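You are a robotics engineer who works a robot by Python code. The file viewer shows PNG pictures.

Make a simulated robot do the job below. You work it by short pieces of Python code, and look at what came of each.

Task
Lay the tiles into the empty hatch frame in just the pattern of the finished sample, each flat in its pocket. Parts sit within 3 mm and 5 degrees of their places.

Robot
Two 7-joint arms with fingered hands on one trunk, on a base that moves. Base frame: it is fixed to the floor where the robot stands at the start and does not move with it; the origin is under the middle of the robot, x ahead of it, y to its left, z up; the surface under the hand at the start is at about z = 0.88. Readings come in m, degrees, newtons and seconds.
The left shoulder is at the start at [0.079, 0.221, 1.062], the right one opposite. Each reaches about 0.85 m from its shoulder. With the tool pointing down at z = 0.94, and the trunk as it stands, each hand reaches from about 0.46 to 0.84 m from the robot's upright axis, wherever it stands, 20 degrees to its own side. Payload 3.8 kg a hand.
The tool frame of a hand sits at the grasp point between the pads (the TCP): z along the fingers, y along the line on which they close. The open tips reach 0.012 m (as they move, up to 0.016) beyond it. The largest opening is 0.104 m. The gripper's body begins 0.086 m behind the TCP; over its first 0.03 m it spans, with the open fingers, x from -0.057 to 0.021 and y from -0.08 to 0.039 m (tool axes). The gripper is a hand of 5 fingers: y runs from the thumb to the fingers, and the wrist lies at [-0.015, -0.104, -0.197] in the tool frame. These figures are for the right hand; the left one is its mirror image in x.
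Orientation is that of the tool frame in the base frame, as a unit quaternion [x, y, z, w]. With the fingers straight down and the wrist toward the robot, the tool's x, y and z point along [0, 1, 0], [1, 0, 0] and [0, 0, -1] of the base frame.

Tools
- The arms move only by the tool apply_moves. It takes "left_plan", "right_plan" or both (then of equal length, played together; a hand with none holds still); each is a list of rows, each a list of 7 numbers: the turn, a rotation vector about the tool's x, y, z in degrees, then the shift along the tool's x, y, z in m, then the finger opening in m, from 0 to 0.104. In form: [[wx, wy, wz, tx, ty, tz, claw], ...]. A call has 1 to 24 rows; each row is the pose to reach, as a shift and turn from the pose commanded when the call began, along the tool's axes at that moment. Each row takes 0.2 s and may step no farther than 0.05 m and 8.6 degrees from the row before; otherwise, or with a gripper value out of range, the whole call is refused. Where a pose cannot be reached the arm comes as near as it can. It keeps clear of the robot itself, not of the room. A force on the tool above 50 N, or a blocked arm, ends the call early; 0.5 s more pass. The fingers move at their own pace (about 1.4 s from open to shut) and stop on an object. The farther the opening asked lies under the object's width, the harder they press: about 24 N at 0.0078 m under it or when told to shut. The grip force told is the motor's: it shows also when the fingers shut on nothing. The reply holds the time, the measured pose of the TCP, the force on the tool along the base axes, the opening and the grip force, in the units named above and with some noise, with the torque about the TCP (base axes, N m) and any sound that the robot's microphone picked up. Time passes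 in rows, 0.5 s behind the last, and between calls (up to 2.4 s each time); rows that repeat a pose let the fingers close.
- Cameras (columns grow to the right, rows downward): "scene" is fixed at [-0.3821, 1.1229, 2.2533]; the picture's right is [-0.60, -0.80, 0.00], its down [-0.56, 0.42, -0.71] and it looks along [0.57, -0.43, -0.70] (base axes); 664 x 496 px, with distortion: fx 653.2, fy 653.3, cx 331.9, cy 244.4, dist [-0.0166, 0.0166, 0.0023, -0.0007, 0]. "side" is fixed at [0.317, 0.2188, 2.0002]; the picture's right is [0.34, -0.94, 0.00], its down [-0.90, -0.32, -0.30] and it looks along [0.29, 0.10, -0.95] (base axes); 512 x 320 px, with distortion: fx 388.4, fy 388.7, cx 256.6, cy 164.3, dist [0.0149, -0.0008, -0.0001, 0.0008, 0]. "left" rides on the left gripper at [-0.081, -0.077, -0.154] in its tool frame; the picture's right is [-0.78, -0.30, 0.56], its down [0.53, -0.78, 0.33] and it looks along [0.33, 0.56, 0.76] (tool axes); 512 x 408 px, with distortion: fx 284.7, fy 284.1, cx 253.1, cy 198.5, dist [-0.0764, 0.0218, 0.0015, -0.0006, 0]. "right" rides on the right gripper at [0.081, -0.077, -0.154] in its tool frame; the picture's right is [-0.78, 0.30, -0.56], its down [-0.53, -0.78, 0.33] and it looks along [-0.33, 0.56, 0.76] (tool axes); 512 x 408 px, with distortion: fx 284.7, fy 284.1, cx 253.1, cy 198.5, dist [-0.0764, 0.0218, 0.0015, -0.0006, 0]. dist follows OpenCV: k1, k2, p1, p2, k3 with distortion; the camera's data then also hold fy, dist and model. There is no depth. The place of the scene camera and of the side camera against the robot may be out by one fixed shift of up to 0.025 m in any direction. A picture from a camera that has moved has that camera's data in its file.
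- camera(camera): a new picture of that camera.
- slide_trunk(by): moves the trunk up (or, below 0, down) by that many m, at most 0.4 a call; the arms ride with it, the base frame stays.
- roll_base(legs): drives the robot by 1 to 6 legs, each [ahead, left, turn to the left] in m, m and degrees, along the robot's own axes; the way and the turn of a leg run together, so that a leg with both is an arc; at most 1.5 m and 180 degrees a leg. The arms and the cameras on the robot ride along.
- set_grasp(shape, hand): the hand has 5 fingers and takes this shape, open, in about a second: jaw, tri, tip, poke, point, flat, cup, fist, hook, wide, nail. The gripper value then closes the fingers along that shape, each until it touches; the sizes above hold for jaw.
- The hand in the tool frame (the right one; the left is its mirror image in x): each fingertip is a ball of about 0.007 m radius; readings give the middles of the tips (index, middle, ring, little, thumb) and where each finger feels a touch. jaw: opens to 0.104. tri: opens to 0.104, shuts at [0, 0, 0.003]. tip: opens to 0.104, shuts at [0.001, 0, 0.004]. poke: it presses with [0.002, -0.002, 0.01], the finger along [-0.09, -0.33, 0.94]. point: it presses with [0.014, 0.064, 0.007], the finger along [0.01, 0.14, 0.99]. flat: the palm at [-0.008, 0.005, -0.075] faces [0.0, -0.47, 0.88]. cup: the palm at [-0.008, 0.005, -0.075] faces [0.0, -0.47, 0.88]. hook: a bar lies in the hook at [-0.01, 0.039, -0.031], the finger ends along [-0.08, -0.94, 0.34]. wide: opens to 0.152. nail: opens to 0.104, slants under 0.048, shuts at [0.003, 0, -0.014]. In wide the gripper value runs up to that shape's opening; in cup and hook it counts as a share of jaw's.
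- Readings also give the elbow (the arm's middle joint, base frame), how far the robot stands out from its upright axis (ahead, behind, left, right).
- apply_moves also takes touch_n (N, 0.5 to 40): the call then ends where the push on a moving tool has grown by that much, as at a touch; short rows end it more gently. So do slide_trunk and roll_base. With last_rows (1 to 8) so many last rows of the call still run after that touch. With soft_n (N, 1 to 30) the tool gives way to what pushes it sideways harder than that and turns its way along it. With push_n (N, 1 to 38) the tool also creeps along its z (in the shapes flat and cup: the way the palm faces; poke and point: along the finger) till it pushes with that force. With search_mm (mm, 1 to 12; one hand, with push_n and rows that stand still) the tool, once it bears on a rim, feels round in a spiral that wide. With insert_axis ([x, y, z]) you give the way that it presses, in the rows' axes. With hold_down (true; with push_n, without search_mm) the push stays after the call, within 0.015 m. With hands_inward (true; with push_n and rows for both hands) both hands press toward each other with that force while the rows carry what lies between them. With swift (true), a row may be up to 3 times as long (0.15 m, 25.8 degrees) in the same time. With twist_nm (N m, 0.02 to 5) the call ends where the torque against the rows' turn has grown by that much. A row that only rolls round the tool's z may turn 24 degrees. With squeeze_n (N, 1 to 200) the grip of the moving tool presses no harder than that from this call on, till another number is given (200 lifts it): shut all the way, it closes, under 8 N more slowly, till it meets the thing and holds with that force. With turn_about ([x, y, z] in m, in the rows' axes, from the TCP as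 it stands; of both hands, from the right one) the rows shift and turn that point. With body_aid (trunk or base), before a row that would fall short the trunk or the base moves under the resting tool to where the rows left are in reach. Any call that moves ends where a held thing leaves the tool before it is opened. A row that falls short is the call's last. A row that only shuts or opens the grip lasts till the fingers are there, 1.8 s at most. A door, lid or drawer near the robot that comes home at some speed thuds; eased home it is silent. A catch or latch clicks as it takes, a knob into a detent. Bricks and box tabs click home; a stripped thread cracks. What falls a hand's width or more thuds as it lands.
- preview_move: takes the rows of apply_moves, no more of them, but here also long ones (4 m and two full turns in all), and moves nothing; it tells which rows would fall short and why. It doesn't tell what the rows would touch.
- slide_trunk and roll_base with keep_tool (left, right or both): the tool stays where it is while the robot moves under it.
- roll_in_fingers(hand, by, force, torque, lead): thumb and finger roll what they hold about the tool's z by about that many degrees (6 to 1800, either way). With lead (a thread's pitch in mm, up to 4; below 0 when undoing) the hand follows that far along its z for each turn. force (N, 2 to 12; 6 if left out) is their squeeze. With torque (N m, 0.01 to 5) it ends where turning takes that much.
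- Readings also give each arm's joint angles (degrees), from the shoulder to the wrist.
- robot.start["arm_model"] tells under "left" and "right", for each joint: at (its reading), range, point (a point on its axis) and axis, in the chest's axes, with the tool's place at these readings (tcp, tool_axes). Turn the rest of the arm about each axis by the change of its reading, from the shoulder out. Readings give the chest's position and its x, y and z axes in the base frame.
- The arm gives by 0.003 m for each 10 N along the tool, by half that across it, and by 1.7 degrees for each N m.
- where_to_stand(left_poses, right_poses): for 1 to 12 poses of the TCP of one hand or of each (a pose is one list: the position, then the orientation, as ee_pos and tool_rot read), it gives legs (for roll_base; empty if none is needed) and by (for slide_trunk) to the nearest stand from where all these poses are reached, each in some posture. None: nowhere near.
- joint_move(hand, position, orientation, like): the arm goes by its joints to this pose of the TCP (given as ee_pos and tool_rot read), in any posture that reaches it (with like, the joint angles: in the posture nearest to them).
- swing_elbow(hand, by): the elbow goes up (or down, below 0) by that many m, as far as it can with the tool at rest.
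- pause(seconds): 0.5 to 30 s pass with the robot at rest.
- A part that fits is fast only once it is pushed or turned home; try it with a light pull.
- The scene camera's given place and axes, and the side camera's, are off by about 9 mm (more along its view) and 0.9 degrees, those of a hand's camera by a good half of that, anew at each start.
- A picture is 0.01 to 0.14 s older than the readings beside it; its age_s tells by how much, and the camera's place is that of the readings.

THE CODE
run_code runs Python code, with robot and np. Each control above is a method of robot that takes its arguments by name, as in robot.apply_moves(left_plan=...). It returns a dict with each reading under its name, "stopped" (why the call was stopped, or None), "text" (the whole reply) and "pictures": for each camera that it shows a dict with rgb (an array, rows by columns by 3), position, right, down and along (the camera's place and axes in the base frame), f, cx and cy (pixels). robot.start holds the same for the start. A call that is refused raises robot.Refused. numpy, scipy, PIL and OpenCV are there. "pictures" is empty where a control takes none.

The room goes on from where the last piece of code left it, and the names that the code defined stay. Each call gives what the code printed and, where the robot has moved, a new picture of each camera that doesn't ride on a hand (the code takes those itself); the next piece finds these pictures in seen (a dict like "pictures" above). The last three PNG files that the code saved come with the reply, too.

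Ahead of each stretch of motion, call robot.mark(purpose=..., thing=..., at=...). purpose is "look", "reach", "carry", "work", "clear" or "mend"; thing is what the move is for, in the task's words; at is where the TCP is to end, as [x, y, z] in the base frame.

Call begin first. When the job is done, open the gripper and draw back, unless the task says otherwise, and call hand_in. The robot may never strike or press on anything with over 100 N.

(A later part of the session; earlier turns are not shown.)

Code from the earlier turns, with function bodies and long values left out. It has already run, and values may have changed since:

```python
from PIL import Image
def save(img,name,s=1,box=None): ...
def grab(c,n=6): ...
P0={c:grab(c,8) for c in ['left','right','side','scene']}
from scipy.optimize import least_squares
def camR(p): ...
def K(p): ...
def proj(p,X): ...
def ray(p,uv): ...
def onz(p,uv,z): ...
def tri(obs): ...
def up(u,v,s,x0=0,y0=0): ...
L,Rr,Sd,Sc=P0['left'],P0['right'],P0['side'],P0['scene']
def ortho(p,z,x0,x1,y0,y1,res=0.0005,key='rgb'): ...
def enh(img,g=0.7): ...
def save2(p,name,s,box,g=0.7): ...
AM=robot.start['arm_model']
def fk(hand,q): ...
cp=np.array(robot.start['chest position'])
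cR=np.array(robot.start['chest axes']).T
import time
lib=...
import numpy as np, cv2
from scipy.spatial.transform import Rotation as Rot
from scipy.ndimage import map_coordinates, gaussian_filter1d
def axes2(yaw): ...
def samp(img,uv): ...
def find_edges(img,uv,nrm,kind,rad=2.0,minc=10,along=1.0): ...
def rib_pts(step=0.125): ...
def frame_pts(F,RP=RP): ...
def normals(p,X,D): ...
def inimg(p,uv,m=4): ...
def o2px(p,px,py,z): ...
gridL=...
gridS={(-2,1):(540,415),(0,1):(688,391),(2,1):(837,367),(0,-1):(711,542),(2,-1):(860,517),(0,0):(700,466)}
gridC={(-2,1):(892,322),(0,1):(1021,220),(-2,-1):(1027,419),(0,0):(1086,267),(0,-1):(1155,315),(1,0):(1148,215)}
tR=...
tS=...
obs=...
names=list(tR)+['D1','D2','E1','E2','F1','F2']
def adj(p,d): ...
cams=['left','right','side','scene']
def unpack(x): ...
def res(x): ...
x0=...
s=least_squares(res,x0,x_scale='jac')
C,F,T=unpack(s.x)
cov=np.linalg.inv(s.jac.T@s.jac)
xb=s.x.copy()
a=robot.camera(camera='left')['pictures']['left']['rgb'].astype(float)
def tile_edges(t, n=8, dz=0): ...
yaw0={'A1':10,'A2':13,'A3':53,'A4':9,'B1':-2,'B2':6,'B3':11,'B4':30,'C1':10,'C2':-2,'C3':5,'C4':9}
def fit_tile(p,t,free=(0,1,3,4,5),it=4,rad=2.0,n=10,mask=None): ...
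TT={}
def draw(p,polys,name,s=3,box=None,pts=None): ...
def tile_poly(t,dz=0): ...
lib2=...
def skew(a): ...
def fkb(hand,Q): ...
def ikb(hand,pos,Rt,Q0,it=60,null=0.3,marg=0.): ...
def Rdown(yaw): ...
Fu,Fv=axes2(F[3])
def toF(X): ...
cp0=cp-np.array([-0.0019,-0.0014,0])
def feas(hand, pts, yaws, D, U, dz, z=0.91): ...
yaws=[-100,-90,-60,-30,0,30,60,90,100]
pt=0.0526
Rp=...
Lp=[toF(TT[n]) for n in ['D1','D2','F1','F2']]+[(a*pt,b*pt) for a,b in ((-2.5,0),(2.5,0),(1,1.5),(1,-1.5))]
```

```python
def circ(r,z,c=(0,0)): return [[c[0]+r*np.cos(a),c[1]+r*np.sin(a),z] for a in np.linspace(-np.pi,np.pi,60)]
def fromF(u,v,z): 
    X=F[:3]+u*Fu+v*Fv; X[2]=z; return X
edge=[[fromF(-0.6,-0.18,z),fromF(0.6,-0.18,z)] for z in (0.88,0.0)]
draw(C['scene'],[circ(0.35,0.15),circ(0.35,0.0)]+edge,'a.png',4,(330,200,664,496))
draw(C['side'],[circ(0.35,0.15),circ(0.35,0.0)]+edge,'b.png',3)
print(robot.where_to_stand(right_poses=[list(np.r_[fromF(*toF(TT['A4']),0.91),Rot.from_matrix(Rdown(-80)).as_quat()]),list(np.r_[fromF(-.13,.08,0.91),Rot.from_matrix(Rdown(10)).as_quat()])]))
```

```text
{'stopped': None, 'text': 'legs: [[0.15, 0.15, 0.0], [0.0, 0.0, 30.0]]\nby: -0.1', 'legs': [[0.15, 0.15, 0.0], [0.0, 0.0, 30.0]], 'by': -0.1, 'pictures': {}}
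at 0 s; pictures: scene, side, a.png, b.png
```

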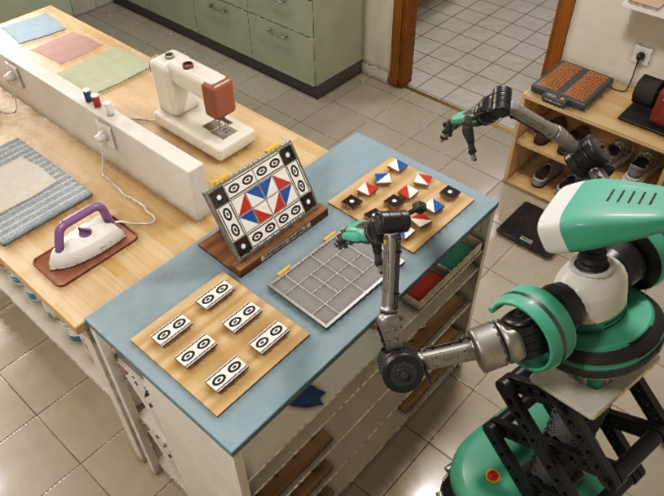

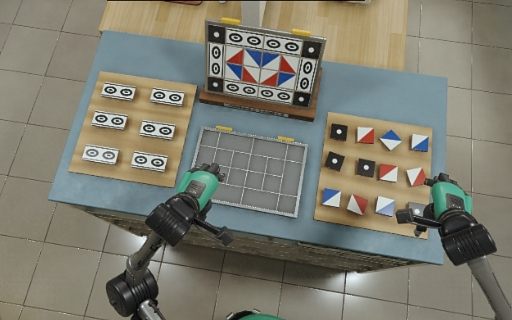

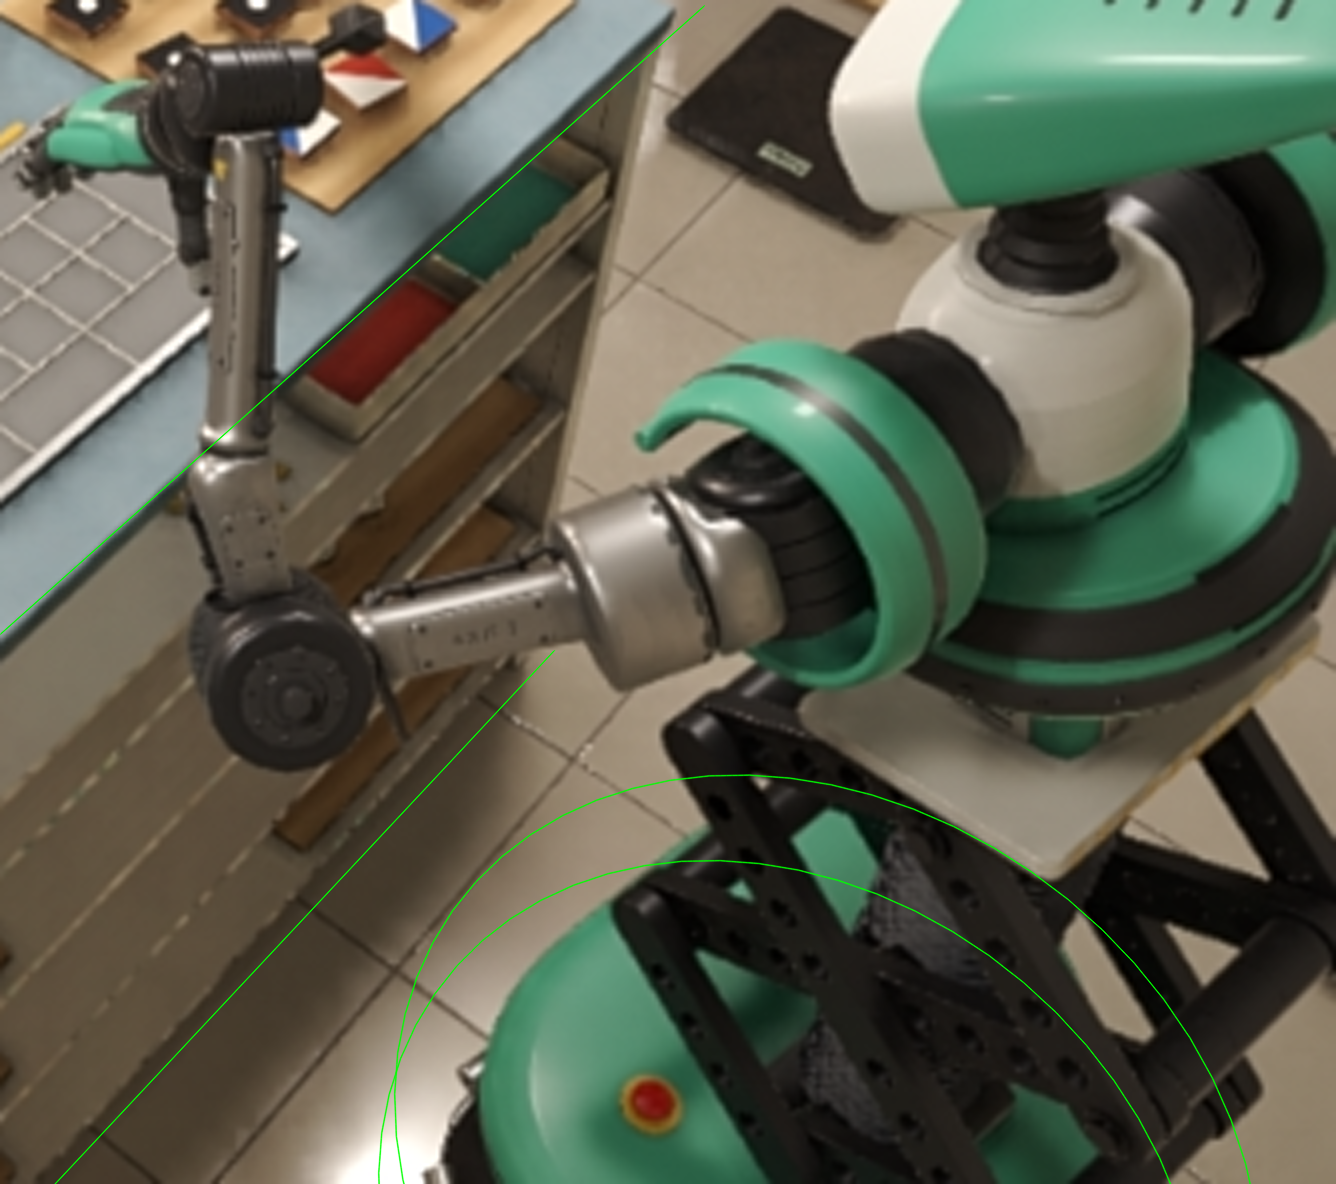

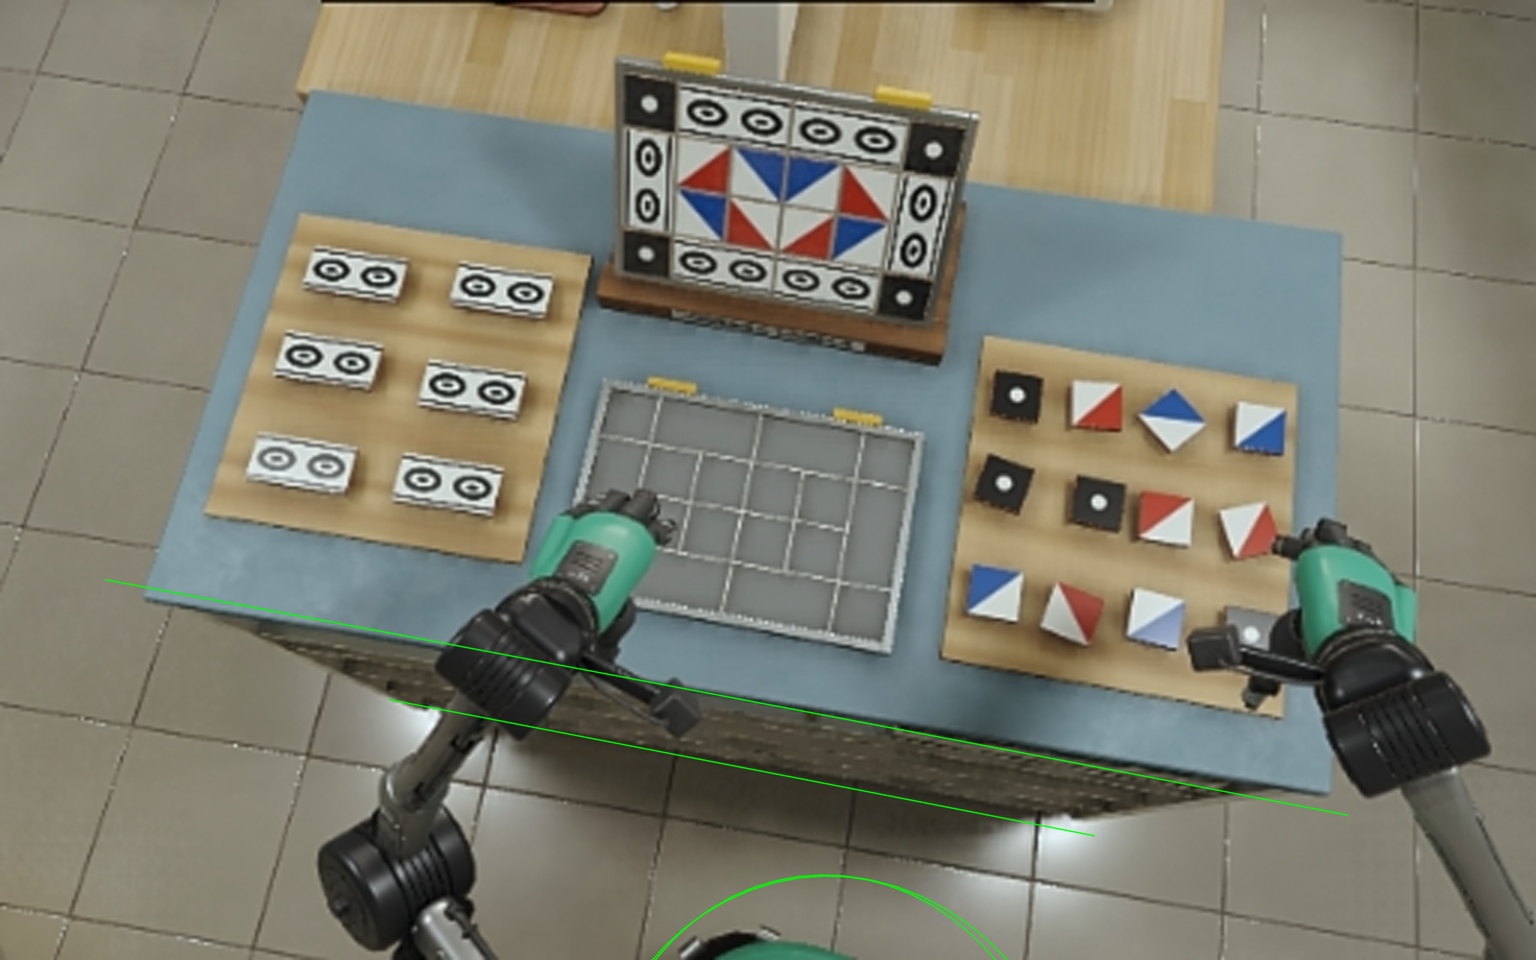

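```python
def ony(p,uv,y):
    d=ray(p,uv); t=(y-p['position'][1])/d[:,1]; return p['position']+d*t[:,None]
print('knee',ony(C['scene'],up(680,735,4,330,200),0.1),ony(C['scene'],up(620,905,4,330,200),0.1))
print('wheel',onz(C['side'],up(690,940,3),0.12),onz(C['side'],up(770,928,3),0.12))
X,e=tri([(C['scene'],up(355,408,4,330,200)),(C['side'],up(905,742,3))]);print(X,toF(X),e)
X,e=tri([(C['scene'],up(607,172,4,330,200)),(C['side'],up(1270,795,3))]);print(X,toF(X),e)
X,e=tri([(C['left'],up(340,0,6,85,0)*0+up(180,480,6,85,0)),(C['side'],up(665,137,4,50,0))]);print('sample TL',X,toF(X),e)
X,e=tri([(C['left'],up(1186,220,6,85,0)),(C['side'],up(1004,397,4,50,0))]);print('sample BR',X,toF(X),e)
def feas2(hand,tasks,D,U,hd,dz,z=0.91,q0=None):
    Rz=Rot.from_euler('z',-hd,degrees=True).as_matrix()
    pos=np.array([cR.T@(Rz@np.array([v+D,-(u-U),z-dz])-cp0) for u,v,y in tasks]); Rt=np.array([cR.T@Rdown(y-hd) for u,v,y in tasks])
    Q0=np.tile(np.array(robot.start[hand+'_joint angles'] if q0 is None else q0,float),(len(pos),1))
    Q,e,m,P=ikb(hand,pos,Rt,Q0,it=40)
    return np.where(e<1e-3,m,-e*1000),Q,P@cR.T+cp0+[0,0,dz]
def tk(n,dy=0): return (*toF(TT[n]),TT[n][3]-F[3]+dy)
def pk(r,c,y=0): return ((c-2.5)*pt,(1.5-r)*pt,y)
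tasksR=[tk('A1'),tk('B1'),tk('B2'),tk('C4'),tk('C1'),tk('A3',-90),tk('A4',-90),tk('C3',-90),tk('B3',-90),tk('C2'),tk('A2'),tk('B4'),
   pk(0,0),pk(3,0),pk(0,5),pk(3,5),pk(1,1),pk(2,1),pk(1,2),pk(1,4,-90),pk(2,3,-90)]
out=[]
for hd in (0,15,30,45,60):
  for U in (0,0.06,0.12,0.18,0.24,0.3):
    for D in (0.56,0.6):
      for dz in (0,):
        m,Q,P=feas2('right',tasksR,D,U,hd,dz); out.append((m.min(),hd,U,D,dz,np.round(m).astype(int)))
out.sort(key=lambda a:-a[0])
for o in out[:14]: print(o)
```

```text
knee [[0.1708 0.1    0.6356]] [[0.1777 0.1    0.3883]]
wheel [[0.1702 0.2837 0.12  ]] [[0.2276 0.1768 0.12  ]]
[0.4897 0.1199 0.7135] [ 0.2034 -0.1635] [array([2.9, 0.7]), array([-0.9, -2.8])]
[ 0.5856 -0.2789  0.6532] [ 0.6126 -0.1356] [array([3.7, 0.3]), array([-1.9, -3.7])]
sample TL [0.8973 0.5403 1.0863] [-0.1431  0.3085] [array([ 0.1, -0.1]), array([-0.1,  0. ])]
sample BR [0.8626 0.2685 0.9487] [0.1191 0.2289] [array([-0.2,  0.1]), array([0.1, 0.1])]
(np.float64(-15.23790476130458), 15, 0.18, 0.56, 0, array([ 40,  27,  31,  15,  11,  25,  13,   3,   9,   7,  31, -15, -10,  10,  32,  17,  20,  22,  30,   5,   3]))
(np.float64(-17.400705890608524), 30, 0.24, 0.6, 0, array([ 38,  24,  30,  12,  11,  22,  11,  -5,   3,   6,  34,  -5, -17,  21,  30,  19,  30,  27,  29,   2,   1]))
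(np.float64(-23.554607157593157), 30, 0.24, 0.56, 0, array([ 35,  21,  21,   5,   4,  18,   8, -24,   0,  -5,  39,   0,  10,  20,  27,  14,  27,  25,  26,   5,   4]))
(np.float64(-29.628304908528335), 15, 0.18, 0.6, 0, array([ 39,  30,  38,  23,  19,  29,  -3,   5,  11,  15,  25, -23, -30,  10,  35,  24,  17,  21,  30,   0,   0]))
(np.float64(-41.26507244862206), 0, 0.12, 0.56, 0, array([ 35,  34,  40,  21,  20,  33, -17,  11,  14,  17,  20, -41, -37,   2,  37,  22,   9,  12,  20,   1,  -6]))
(np.float64(-42.5064300119586), 30, 0.18, 0.6, 0, array([ 40,  27,  30,  15,   7,  25,  13, -43,   1,   5,  27, -36,  28,  25,  30,  11,  28,  26,  27,   6,   6]))
(np.float64(-46.011728359370004), 15, 0.12, 0.56, 0, array([ 40,  29,  31,  17,   8,  28,  15,   0,   8,   6,  24, -46,  18,  23,  32,   9,  30,  28,  29,   9,   8]))
(np.float64(-52.70846295282104), 15, 0.24, 0.56, 0, array([ 39,  27,  32,  10,  16,  24,  12,   7,  10,  10,  37,   5, -53, -15,  32,  26,   3,   8,  19, -10, -23]))
(np.float64(-54.44782420129541), 15, 0.12, 0.6, 0, array([ 34,  32,  39,  17,  16,  32,  -7,   2,  10,  14,  18, -54,   9,  23,  35,  16,  31,  29,  32,   7,   6]))
(np.float64(-54.53779261995543), 0, 0.12, 0.6, 0, array([ 26,  37,  37,  19,  29,  38, -51,  12,  14,  26,  11, -52, -55,   1,  41,  30,   3,  10,  17, -21, -23]))
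(np.float64(-56.98732436471102), 30, 0.3, 0.6, 0, array([ 37,  24,  30,   8,  18,  21,  11,   0,   5,  11,  39,  10, -57,   1,  30,  23,  10,  18,  29, -28, -24]))
(np.float64(-60.62156494948947), 30, 0.3, 0.56, 0, array([ 34,  21,  24,   1,  11,  17,   8,   0,   3,   3,  38,  13, -61,   4,  27,  22,  17,  19,  28,   0,  -9]))
(np.float64(-69.37199747520026), 15, 0.24, 0.6, 0, array([ 43,  30,  35,  19,  24,  28,  -4,   8,  11,  18,  31,   2, -69, -21,  35,  26, -10,   5,  15, -55, -38]))
(np.float64(-70.64198002936415), 0, 0.06, 0.56, 0, array([ 29,  35,  33,  10,  19,  36, -23,   9,  14,  18,  12, -71,   3,  15,  38,  16,  22,  25,  32,   8,   8]))
at 0 s; pictures: none, as the robot has not moved
```

```python
tasks1=[tk('C4'),pk(3,5),tk('B2'),pk(0,5),tk('A2'),pk(1,4,-90),tk('A3',-90),pk(1,3),tk('C2'),pk(2,3,-90),tk('B4'),pk(1,1),tk('A4',-90),pk(1,2),tk('C1'),pk(2,4),tk('B3',-90),pk(2,2),tk('C3',-90),pk(2,1)]
out=[]
t0=time.time()
for hd in (10,20,30,40):
  for U in (0.18,0.21,0.24,0.27,0.3):
    for D in (0.54,0.57,0.6):
      for dz in (0,0.08,0.16):
        m,Q,P=feas2('right',tasks1,D,U,hd,dz,z=0.93); out.append((round(m.min(),1),hd,U,D,dz,np.round(m).astype(int)))
out.sort(key=lambda a:-a[0])
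for o in out[:12]: print(o)
print([o for o in out if o[4]==0][:4])
print(time.time()-t0)
```

```text
(np.float64(5.2), 30, 0.27, 0.57, 0.16, array([ 7, 22, 26, 30, 35,  9, 32, 34,  5,  6, 16, 23, 17, 36, 11, 29, 12, 31,  8, 25]))
(np.float64(4.8), 40, 0.3, 0.6, 0.16, array([ 8, 23, 28, 29, 38,  9, 33, 34,  6,  6, 16, 34, 17, 36, 12, 29, 10, 31,  5, 34]))
(np.float64(4.1), 40, 0.27, 0.6, 0.16, array([11, 18, 27, 29, 40, 11, 34, 32,  4, 10,  4, 37, 19, 35,  9, 28, 10, 31,  4, 32]))
(np.float64(3.2), 30, 0.24, 0.57, 0.16, array([ 9, 17, 25, 29, 37, 11, 32, 33,  3, 10,  6, 31, 18, 35,  8, 29, 11, 31,  6, 32]))
(np.float64(3.0), 20, 0.21, 0.54, 0.16, array([ 9, 17, 25, 29, 35, 11, 31, 34,  3,  9,  5, 21, 18, 33,  8, 30, 13, 31,  9, 22]))
(np.float64(2.9), 20, 0.24, 0.54, 0.16, array([ 7, 22, 26, 31, 34,  8, 32, 35,  5,  3, 13, 14, 18, 26, 11, 30, 14, 26, 11, 15]))
(np.float64(2.0), 30, 0.24, 0.6, 0.16, array([15, 22, 30, 30, 39,  9, 32, 33,  9,  8,  2, 30, 21, 35, 14, 30, 13, 33,  8, 32]))
(np.float64(1.5), 20, 0.24, 0.54, 0.08, array([ 3, 19, 23, 32, 40,  5, 25, 30,  2,  2,  8, 16, 13, 28,  8, 27, 10, 28,  6, 17]))
(np.float64(1.1), 20, 0.21, 0.57, 0.16, array([14, 21, 28, 30, 38,  9, 32, 34,  9,  7,  1, 20, 21, 32, 13, 31, 14, 33, 11, 22]))
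(np.float64(0.8), 40, 0.3, 0.57, 0.16, array([ 3, 19, 21, 29, 36, 10, 31, 32,  1,  8, 22, 35, 15, 33,  7, 26,  9, 29,  3, 31]))
(np.float64(0.5), 30, 0.27, 0.57, 0.08, array([ 3, 19, 24, 31, 41,  5, 24, 29,  2,  2,  9, 25, 12, 30,  8, 25,  7, 27,  1, 26]))
(np.float64(0.0), 20, 0.24, 0.54, 0, array([ 5, 21, 25, 28, 38,  1, 19, 27,  3,  0,  5, 15, 10, 27,  9, 25,  5, 26,  1, 16]))
[(np.float64(0.0), 20, 0.24, 0.54, 0, array([ 5, 21, 25, 28, 38,  1, 19, 27,  3,  0,  5, 15, 10, 27,  9, 25,  5, 26,  1, 16])), (np.float64(-1.4), 20, 0.21, 0.54, 0, array([ 7, 15, 24, 28, 37,  4, 20, 27,  1,  2, -1, 22, 10, 27,  6, 25,  4, 26,  0, 23])), (np.float64(-4.0), 30, 0.27, 0.57, 0, array([ 5, 21, 25, 27, 38,  0, 17, 26,  3,  0,  5, 25,  8, 27, 10, 23,  1, 25, -4, 25])), (np.float64(-6.0), 20, 0.21, 0.57, 0, array([13, 20, 30, 30, 33,  2, 22, 28,  7,  0, -6, 21, 12, 29, 12, 25,  6, 26,  0, 23]))]
11.951454162597656
at 0 s; pictures: none, as the robot has not moved
```

```python
pairsR=[('C4',0,(3,5),0),('B2',0,(0,5),0),('A2',0,(1,4),-90),('A3',-90,(1,3),0),('C2',0,(2,3),-90),('B4',0,(1,1),0),('A4',-90,(1,2),0),('C1',0,(2,4),0),('B3',-90,(2,2),0),('C3',-90,(2,1),0),('A1',0,(0,0),0),('B1',0,(3,0),0)]
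tR_=[x for n,a,rc,b in pairsR for x in (tk(n,a),pk(*rc,b))]
tL_=[tk(n) for n in names[12:]]+[pk(0,1.5),pk(0,3.5),pk(3,1.5),pk(3,3.5),pk(1.5,0,-90),pk(1.5,5,-90)]
tab={}
t0=time.time()
for dz in (0.08,0.16,0.24):
  for hd in (-10,0,10,20,30):
    for U in (-0.03,0.02,0.07,0.12,0.18,0.24,0.28):
      for D in (0.53,0.56,0.59,0.62):
        if U>0.15 and hd<10: continue
        if U<0.15 and hd>20: continue
        m=feas2('right',tR_,D,U,hd,dz,z=0.925)[0].reshape(-1,2).min(1)
        ml=feas2('left',tL_,D,U,hd,dz,z=0.925)[0].min() if U<0.15 else -99
        tab[(dz,hd,U,D)]=(m,ml)
print(time.time()-t0)
best=[]
for k1,(m1,_) in tab.items():
    if k1[2]<0.15: continue
    for k2,(m2,ml) in tab.items():
        if k2[2]>0.15 or k2[0]!=k1[0]: continue
        best.append((min(np.maximum(m1,m2).min(),ml),np.minimum(np.maximum(m1,m2),20).mean(),k1,k2))
best.sort(key=lambda a:-(a[0]+a[1]*.5))
print([p[0] for p in pairsR])
for dz in (0.08,0.16,0.24):
  for b in [b for b in best if b[2][0]==dz][:3]: print(b,'\n',np.round(tab[b[2]][0]),np.round(tab[b[3]][0]),round(tab[b[3]][1]))
```

```text
32.42824697494507
['C4', 'B2', 'A2', 'A3', 'C2', 'B4', 'A4', 'C1', 'B3', 'C3', 'A1', 'B1']
(np.float64(6.824655125792987), np.float64(14.303574921691078), (0.08, 30, 0.28, 0.59), (0.08, 0, 0.02, 0.56)) 
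 [  7.  29.   2.  26.  -4.   9.  13.  13.   8.   3. -40.  10.] [  3.  30.   8.  37.  13. -92. -29.  18.  17.  12.  14.  22.] 16
(np.float64(6.824655125792987), np.float64(14.232345056557884), (0.08, 30, 0.28, 0.59), (0.08, 0, 0.02, 0.53)) 
 [  7.  29.   2.  26.  -4.   9.  13.  13.   8.   3. -40.  10.] [   3.   33.   13.   35.   12. -187.   -3.   12.   16.   10.   18.   22.] 10
(np.float64(6.201368069241312), np.float64(15.129888334870053), (0.08, 30, 0.28, 0.62), (0.08, 0, 0.02, 0.53)) 
 [ 13.  36. -16.  29. -20.   6.  15.  18.  10.   4. -55.   9.] [   3.   33.   13.   35.   12. -187.   -3.   12.   16.   10.   18.   22.] 10
(np.float64(10.132119077403416), np.float64(17.182172292601223), (0.16, 30, 0.28, 0.62), (0.16, 0, 0.02, 0.53)) 
 [ 16.  29. -21.  33. -26.  10.  22.  22.  14.  11. -62.   6.] [  7.  29.  15.  28.  15. -82. -10.  15.  20.  14.  16.  21.] 13
(np.float64(10.444438270706513), np.float64(16.27534099890708), (0.16, 20, 0.24, 0.56), (0.16, 0, 0.02, 0.53)) 
 [ 11.  26.   7.  32.  -4.  10.  19.  15.  15.  12. -37.   2.] [  7.  29.  15.  28.  15. -82. -10.  15.  20.  14.  16.  21.] 13
(np.float64(10.233840452676617), np.float64(16.695952402907896), (0.16, 30, 0.28, 0.59), (0.16, 0, 0.02, 0.53)) 
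 [ 10.  27.  -4.  32. -11.  16.  19.  16.  13.  10. -46.   8.] [  7.  29.  15.  28.  15. -82. -10.  15.  20.  14.  16.  21.] 13
(np.float64(10.92394266010615), np.float64(17.145873249350263), (0.24, 30, 0.24, 0.59), (0.24, 0, -0.03, 0.56)) 
 [ 11.  19.  12.  28.   9.  11.  29.  10.  18.  16. -33.  16.] [ -11.   25.  -10.   21.   17. -129.  -62.   15.   20.   24.   20.   25.] 17
(np.float64(10.92394266010615), np.float64(16.769880800296324), (0.24, 30, 0.24, 0.59), (0.24, 0, -0.03, 0.53)) 
 [ 11.  19.  12.  28.   9.  11.  29.  10.  18.  16. -33.  16.] [-10.  22.   3.  19.  16. -88. -35.  12.  19.  22.  23.  22.] 22
(np.float64(10.92394266010615), np.float64(16.013722141722756), (0.24, 30, 0.24, 0.59), (0.24, 0, 0.02, 0.53)) 
 [ 11.  19.  12.  28.   9.  11.  29.  10.  18.  16. -33.  16.] [  8.  22.  15.  22.  12. -77. -25.  12.  22.  20.  12.  19.] 20
at 0 s; pictures: none, as the robot has not moved
```

```python
LOG=[]
def show(r,hands=('right',)):
    s='t %.1f stop=%s'%(r['t'],r['stopped'])
    for h in hands:
        R=Rot.from_quat(r[h+'_tool_rot']).as_matrix()
        s+='\n %s pos %s yaw %.2f tilt %s F %s w %.4f gf %.1f q %s'%(h,np.array(r[h+'_ee_pos']),np.degrees(np.arctan2(R[1,1],R[0,1])),np.round(np.degrees(R[:2,2]),2),r[h+'_force'],r[h+'_grip_width'],r[h+'_grip_force'],r[h+'_joint angles'])
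    print(s)
robot.mark(purpose='reach',thing='black corner tile',at=[float(TT['B2'][0]),float(TT['B2'][1]),0.905])
r=robot.slide_trunk(by=0.17,keep_tool='both'); LOG.append(r); print(r['text'])
VIEWS=[]
for c in ['left','right']:
    p=grab(c,6); p['cam']=c; p['r']=r; VIEWS.append(p); print(p['position'],camR(p))
```

```text
t: 3.1
left_ee_pos: [0.463, 0.3766, 1.097]
left_tool_rot: [0.707, 0.707, -0.001, 0.0]
left_force: [0.5, -1.4, -0.5]
left_wrist_torque: [-0.01, 0.0, 0.0]
left_grip_width: 0.1038
left_grip_force: 0.1
left_shape: jaw
left_fingertips: [[-0.0061, 0.0574, 0.0028], [0.0109, 0.0592, 0.0042], [0.0282, 0.0601, 0.0001], [0.0429, 0.0568, -0.0182], [0.0005, -0.0593, 0.0022]]
left_joint angles: [20.7, 58.6, 7.4, 116.5, 57.4, -91.2, 18.7]
left_elbow: [0.0986, 0.472, 1.1136]
right_ee_pos: [0.6021, -0.081, 1.1355]
right_tool_rot: [0.707, 0.707, 0.0, 0.0]
right_force: [0.0, -0.1, -1.0]
right_wrist_torque: [0.0, -0.02, 0.0]
right_grip_width: 0.1034
right_grip_force: 0.1
right_shape: jaw
right_fingertips: [[0.0069, 0.0576, 0.003], [-0.0109, 0.0587, 0.0043], [-0.0281, 0.0588, 0.0004], [-0.0431, 0.0561, -0.0188], [0.0, -0.0592, 0.002]]
right_joint angles: [92.8, 29.8, -75.1, 85.7, -121.3, 82.8, -126.4]
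right_elbow: [0.2911, -0.3427, 1.251]
trunk travel left (down, up): [-0.32, 0.136]
robot x, y, heading: [-0.0019, -0.0014, 0.0]
stands out: [0.677, 0.316, 0.548, 0.416]
chest position: [-0.0139, 0.0003, 1.2465]
chest axes: [[0.9986, 0.0, -0.0526], [0.0, 1.0, -0.0001], [0.0526, 0.0001, 0.9986]]
[0.3856 0.2948 1.2526] [[-0.2964 -0.7762 -0.5565]
 [-0.7771  0.5348 -0.3319]
 [ 0.5552  0.3341 -0.7617]]
[0.5247 0.0006 1.2896] [[ 0.2971 -0.7765  0.5557]
 [-0.7776 -0.5345 -0.3311]
 [ 0.5541 -0.3338 -0.7626]]
at 3 s; pictures: scene, side
```

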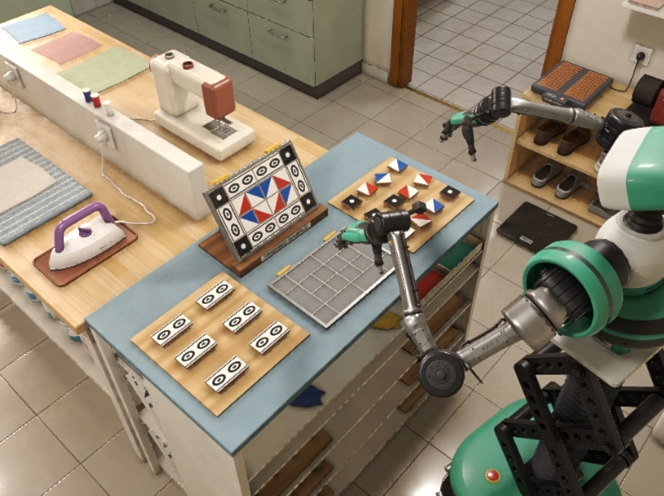

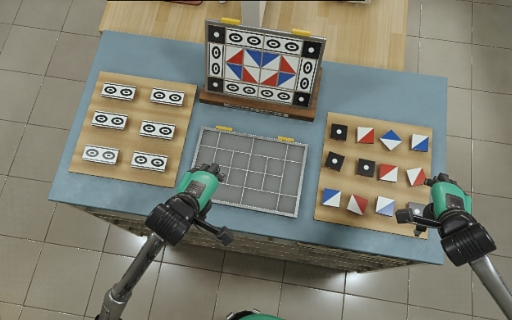

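```python
cp=np.array(r['chest position']);cR=np.array(r['chest axes']).T; cp0=cp-np.array([-0.0019,-0.0014,0])
qR=r['right_joint angles'];qL=r['left_joint angles']
for h in ['left','right']:
    p_,R_,_,_=fk(h,r[h+'_joint angles']); print(h,cp+cR@p_,r[h+'_ee_pos'])
# same tiles from the new right picture
pr=adj(VIEWS[1],xb[6:12]); pl=adj(VIEWS[0],xb[0:6])
for n in ['A2','B3','C2','C4']: print(n,(fit_tile(pr,TT[n])[0]-fit_tile(C['right'],TT[n])[0]))
for n in ['B1','F2']: print(n,(fit_tile(pl,TT[n])[0]-fit_tile(C['left'],TT[n])[0]))
tab={}
for hd in (-10,0,10,20,30):
    for U in (-0.03,0.0,0.03,0.06,0.18,0.21,0.24,0.27,0.30):
      for D in (0.50,0.52,0.55,0.58):
        if U>0.15 and hd<10: continue
        if U<0.15 and hd>10: continue
        if hd>=20 and D<0.54: continue
        m=feas2('right',tR_,D,U,hd,0,z=0.925,q0=qR)[0].reshape(-1,2).min(1)
        ml=feas2('left',tL_,D,U,hd,0,z=0.925,q0=qL)[0].min() if U<0.15 else -99
        tab[(hd,U,D)]=(m,ml)
best=[]
for k1,(m1,_) in tab.items():
    if k1[1]<0.15: continue
    for k2,(m2,ml) in tab.items():
        if k2[1]>0.15: continue
        best.append((round(min(np.maximum(m1,m2).min(),ml),1),round(np.minimum(np.maximum(m1,m2),20).mean(),1),k1,k2))
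best.sort(key=lambda a:-(a[0]+a[1]*.5))
print([p[0] for p in pairsR])
for b in best[:10]: print(b,'\n',np.round(tab[b[2]][0]),np.round(tab[b[3]][0]),round(tab[b[3]][1]))
```

```text
left [0.4633 0.3756 1.0983] [0.463, 0.3766, 1.097]
right [ 0.6008 -0.0804  1.1368] [0.6021, -0.081, 1.1355]
A2 [-0.0024  0.0002  0.      0.4453 -0.0003 -0.0002]
B3 [-0.0018  0.0006  0.     -0.1119 -0.0003 -0.0003]
C2 [-0.0011  0.0002  0.      0.1457 -0.0001 -0.0002]
C4 [-0.0012  0.0011  0.      0.0208 -0.0003 -0.0003]
B1 [-0.     -0.      0.     -0.1109  0.      0.0003]
F2 [-0.      0.0002  0.     -0.0416  0.0002 -0.    ]
['C4', 'B2', 'A2', 'A3', 'C2', 'B4', 'A4', 'C1', 'B3', 'C3', 'A1', 'B1']
(np.float64(9.8), np.float64(16.5), (30, 0.24, 0.55), (0, 0.03, 0.5)) 
 [ 14.  26.  -3.  32.  -9.  12.  22.  18.  14.  10. -44.  11.] [ 10.  29.  12.  28.  14. -78. -32.  22.  22.  16.  10.  19.] 18
(np.float64(6.3), np.float64(16.4), (30, 0.24, 0.58), (0, 0.03, 0.5)) 
 [ 20.  28. -21.  34. -23.   6.  19.  21.  15.  11. -60.   9.] [ 10.  29.  12.  28.  14. -78. -32.  22.  22.  16.  10.  19.] 18
(np.float64(5.8), np.float64(16.9), (30, 0.24, 0.55), (0, 0.0, 0.5)) 
 [ 14.  26.  -3.  32.  -9.  12.  22.  18.  14.  10. -44.  11.] [   0.   29.    6.   27.   16. -146.  -38.   22.   24.   17.   17.   24.] 17
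(np.float64(5.8), np.float64(16.8), (30, 0.24, 0.58), (0, 0.0, 0.5)) 
 [ 20.  28. -21.  34. -23.   6.  19.  21.  15.  11. -60.   9.] [   0.   29.    6.   27.   16. -146.  -38.   22.   24.   17.   17.   24.] 17
(np.float64(2.7), np.float64(17.1), (30, 0.21, 0.55), (0, -0.03, 0.5)) 
 [ 16.  27.  10.  32.   8.   3.  23.  15.  14.   9. -23.  20.] [ -14.   28.   -2.   26.   17. -277.  -45.   21.   26.   18.   23.   30.] 17
(np.float64(2.7), np.float64(17.1), (30, 0.21, 0.55), (0, -0.03, 0.52)) 
 [ 16.  27.  10.  32.   8.   3.  23.  15.  14.   9. -23.  20.] [ -15.   26.  -12.   27.   16. -186.  -62.   23.   26.   19.   20.   30.] 17
(np.float64(2.7), np.float64(16.6), (30, 0.21, 0.55), (0, 0.0, 0.5)) 
 [ 16.  27.  10.  32.   8.   3.  23.  15.  14.   9. -23.  20.] [   0.   29.    6.   27.   16. -146.  -38.   22.   24.   17.   17.   24.] 17
(np.float64(2.7), np.float64(16.0), (30, 0.21, 0.55), (-10, -0.03, 0.5)) 
 [ 16.  27.  10.  32.   8.   3.  23.  15.  14.   9. -23.  20.] [ -16.   23.  -21.   -2.   15. -111.  -76.   24.   27.   21.    8.   20.] 12
(np.float64(2.7), np.float64(15.9), (30, 0.21, 0.55), (0, 0.03, 0.5)) 
 [ 16.  27.  10.  32.   8.   3.  23.  15.  14.   9. -23.  20.] [ 10.  29.  12.  28.  14. -78. -32.  22.  22.  16.  10.  19.] 18
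(np.float64(2.7), np.float64(15.4), (30, 0.21, 0.55), (-10, -0.03, 0.52)) 
 [ 16.  27.  10.  32.   8.   3.  23.  15.  14.   9. -23.  20.] [ -18.   20.  -34.  -21.   13. -114.  -92.   26.   28.   22.    3.   20.] 15
at 3 s; pictures: none, as the robot has not moved
```

```python
def arc_leg(cur,tgt):
    th=np.radians(tgt[2]-cur[2]); h=np.radians(cur[2])
    d=np.array([[np.cos(h),np.sin(h)],[-np.sin(h),np.cos(h)]])@(np.array(tgt[:2])-cur[:2])
    M=np.array([[np.sin(th),-(1-np.cos(th))],[1-np.cos(th),np.sin(th)]])/th
    return [float(x) for x in np.linalg.solve(M,d)]+[float(np.degrees(th))]
tg=fromF(0.235,-0.55,0); leg=arc_leg(np.array(r['robot x, y, heading']),[tg[0],tg[1],F[3]+30]); print(tg,leg)
r=robot.roll_base(legs=[leg]); LOG.append(r); print(r['text'])
r=robot.set_grasp(shape='tri',hand='right'); LOG.append(r); print(r['text'])
for c in ['left','right']:
    p=grab(c,6); p['cam']=c; p['r']=r; VIEWS.append(p)
save(VIEWS[-1]['rgb'],'a.png',2); save(VIEWS[-2]['rgb'],'b.png',2)
```

```text
[0.114  0.0242 0.    ] [0.12005160578075157, -0.015498182528877384, 39.611952212473575]
t: 5.5
left_ee_pos: [0.2343, 0.6084, 1.1002]
left_tool_rot: [0.426, 0.905, 0.0, 0.0]
left_force: [0.4, 0.4, -0.4]
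left_wrist_torque: [0.02, 0.03, 0.01]
left_grip_width: 0.1038
left_grip_force: 0.0
left_shape: jaw
left_fingertips: [[-0.0061, 0.0574, 0.0028], [0.0109, 0.0592, 0.0042], [0.0282, 0.0601, 0.0001], [0.0429, 0.0568, -0.0182], [0.0005, -0.0593, 0.0022]]
left_joint angles: [20.9, 58.7, 7.3, 116.5, 57.4, -91.2, 18.8]
left_elbow: [-0.1071, 0.4533, 1.1128]
right_ee_pos: [0.6309, 0.3447, 1.1373]
right_tool_rot: [0.426, 0.905, -0.001, 0.0]
right_force: [-0.1, -0.1, 0.3]
right_wrist_torque: [-0.02, -0.02, -0.01]
right_grip_width: 0.1034
right_grip_force: 0.0
right_shape: jaw
right_fingertips: [[0.0069, 0.0576, 0.003], [-0.0109, 0.0587, 0.0043], [-0.0281, 0.0588, 0.0004], [-0.0431, 0.0561, -0.0188], [0.0, -0.0592, 0.002]]
right_joint angles: [92.9, 29.8, -75.1, 85.7, -121.3, 82.9, -126.4]
right_elbow: [0.5602, -0.0504, 1.2528]
trunk travel left (down, up): [-0.318, 0.139]
robot x, y, heading: [0.117, 0.0231, 39.8]
stands out: [0.675, 0.363, 0.548, 0.416]
chest position: [0.1061, 0.0155, 1.246]
chest axes: [[0.7697, 0.6363, -0.0513], [-0.6371, 0.7707, 0.0003], [0.0397, 0.0324, 0.9987]]
t: 6.4
left_ee_pos: [0.2339, 0.6097, 1.099]
left_tool_rot: [0.427, 0.904, 0.0, 0.0]
left_force: [-0.8, -0.1, -0.5]
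left_wrist_torque: [0.02, 0.01, 0.0]
left_grip_width: 0.1038
left_grip_force: 0.0
left_shape: jaw
left_fingertips: [[-0.0061, 0.0574, 0.0028], [0.0109, 0.0592, 0.0042], [0.0282, 0.0601, 0.0001], [0.0429, 0.0568, -0.0182], [0.0005, -0.0593, 0.0022]]
left_joint angles: [20.9, 58.7, 7.3, 116.5, 57.4, -91.2, 18.8]
left_elbow: [-0.1075, 0.4547, 1.1121]
right_ee_pos: [0.6325, 0.3449, 1.1369]
right_tool_rot: [0.426, 0.904, 0.0, 0.001]
right_force: [0.3, 0.4, 0.2]
right_wrist_torque: [-0.01, -0.01, -0.02]
right_grip_width: 0.1023
right_grip_force: 0.1
right_shape: tri
right_fingertips: [[0.0084, 0.0582, 0.0029], [-0.0098, 0.0594, 0.0037], [-0.0254, -0.0082, -0.0502], [-0.036, -0.0089, -0.0559], [0.0, -0.0592, 0.002]]
right_joint angles: [92.9, 29.8, -75.1, 85.7, -121.3, 82.9, -126.4]
right_elbow: [0.5608, -0.0544, 1.2543]
trunk travel left (down, up): [-0.318, 0.139]
robot x, y, heading: [0.1169, 0.0231, 39.7]
stands out: [0.677, 0.363, 0.548, 0.415]
chest position: [0.1059, 0.0168, 1.2466]
chest axes: [[0.7702, 0.6356, -0.0527], [-0.6365, 0.7713, -0.0001], [0.0406, 0.0337, 0.9986]]
at 6 s; pictures: scene, side, a.png, b.png
```

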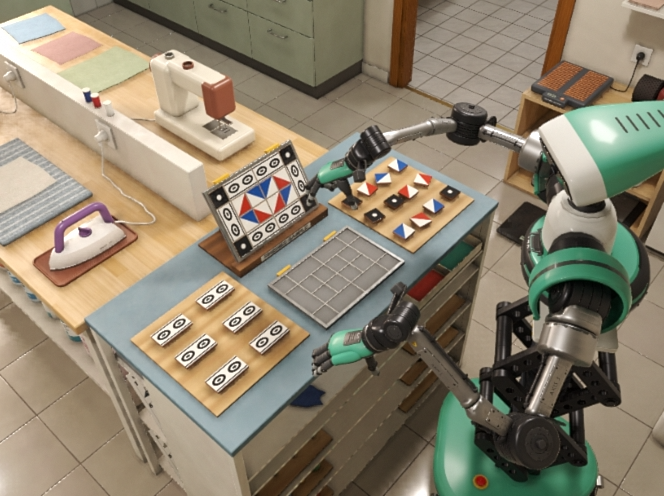

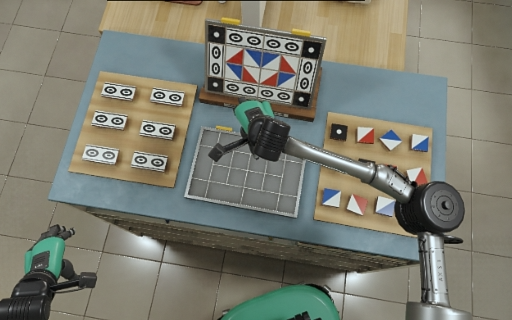

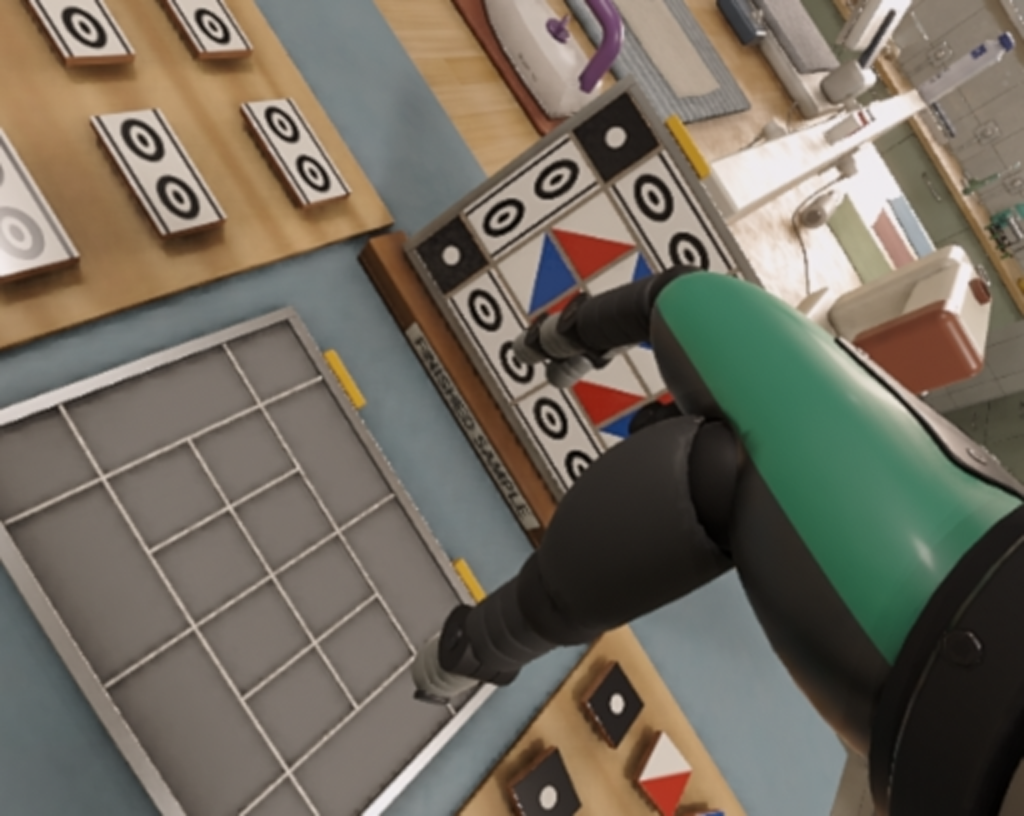

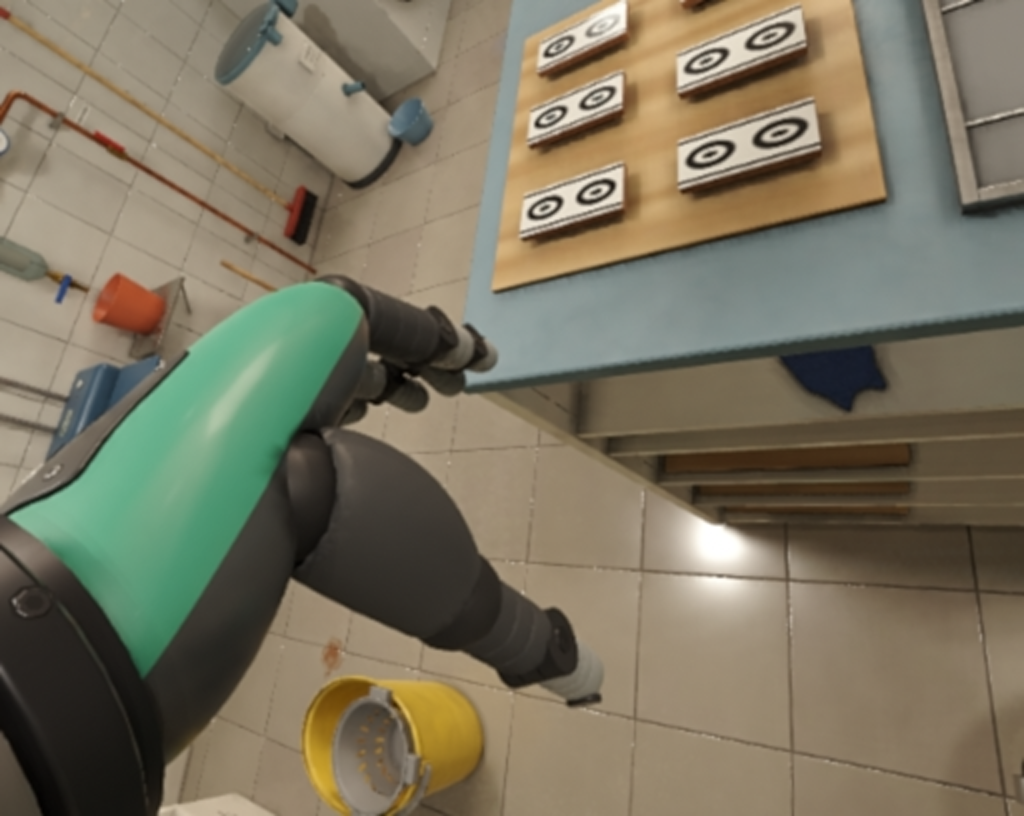

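```python
for v in VIEWS: v['rgbf']=v['rgbf'].astype(np.float32)
pr=adj(VIEWS[3],xb[6:12]); pl=adj(VIEWS[2],xb[0:6])
def ortho_t(p,c,yaw,hu,hv,res=0.0002,key='rgb'):
    u,v=axes2(yaw); us=np.arange(-hu,hu,res)+res/2; vs=np.arange(hv,-hv,-res)-res/2
    V,U=np.meshgrid(vs,us,indexing='ij'); X=np.array(c[:3])+U[...,None]*u+V[...,None]*v
    uv=proj(p,X.reshape(-1,3)).astype(np.float32)
    return cv2.remap(p[key],uv[:,0].reshape(U.shape),uv[:,1].reshape(U.shape),cv2.INTER_CUBIC)
ims=[ortho_t(p,TT[n],11,0.07,0.04) for p,n in ((pr,'E1'),(pl,'F1'),(C['left'],'F2'),(pl,'E1'))]
Image.fromarray(np.vstack([np.hstack(ims[:2]),np.hstack(ims[2:])])).save('a.png')
Image.fromarray(ortho_t(pr,F,F[3],0.18,0.125,0.00025)).save('b.png')
save2(VIEWS[3],'c.png',8,(180,130,340,370))
```

```text
at 6 s; pictures: a.png, b.png, c.png
```

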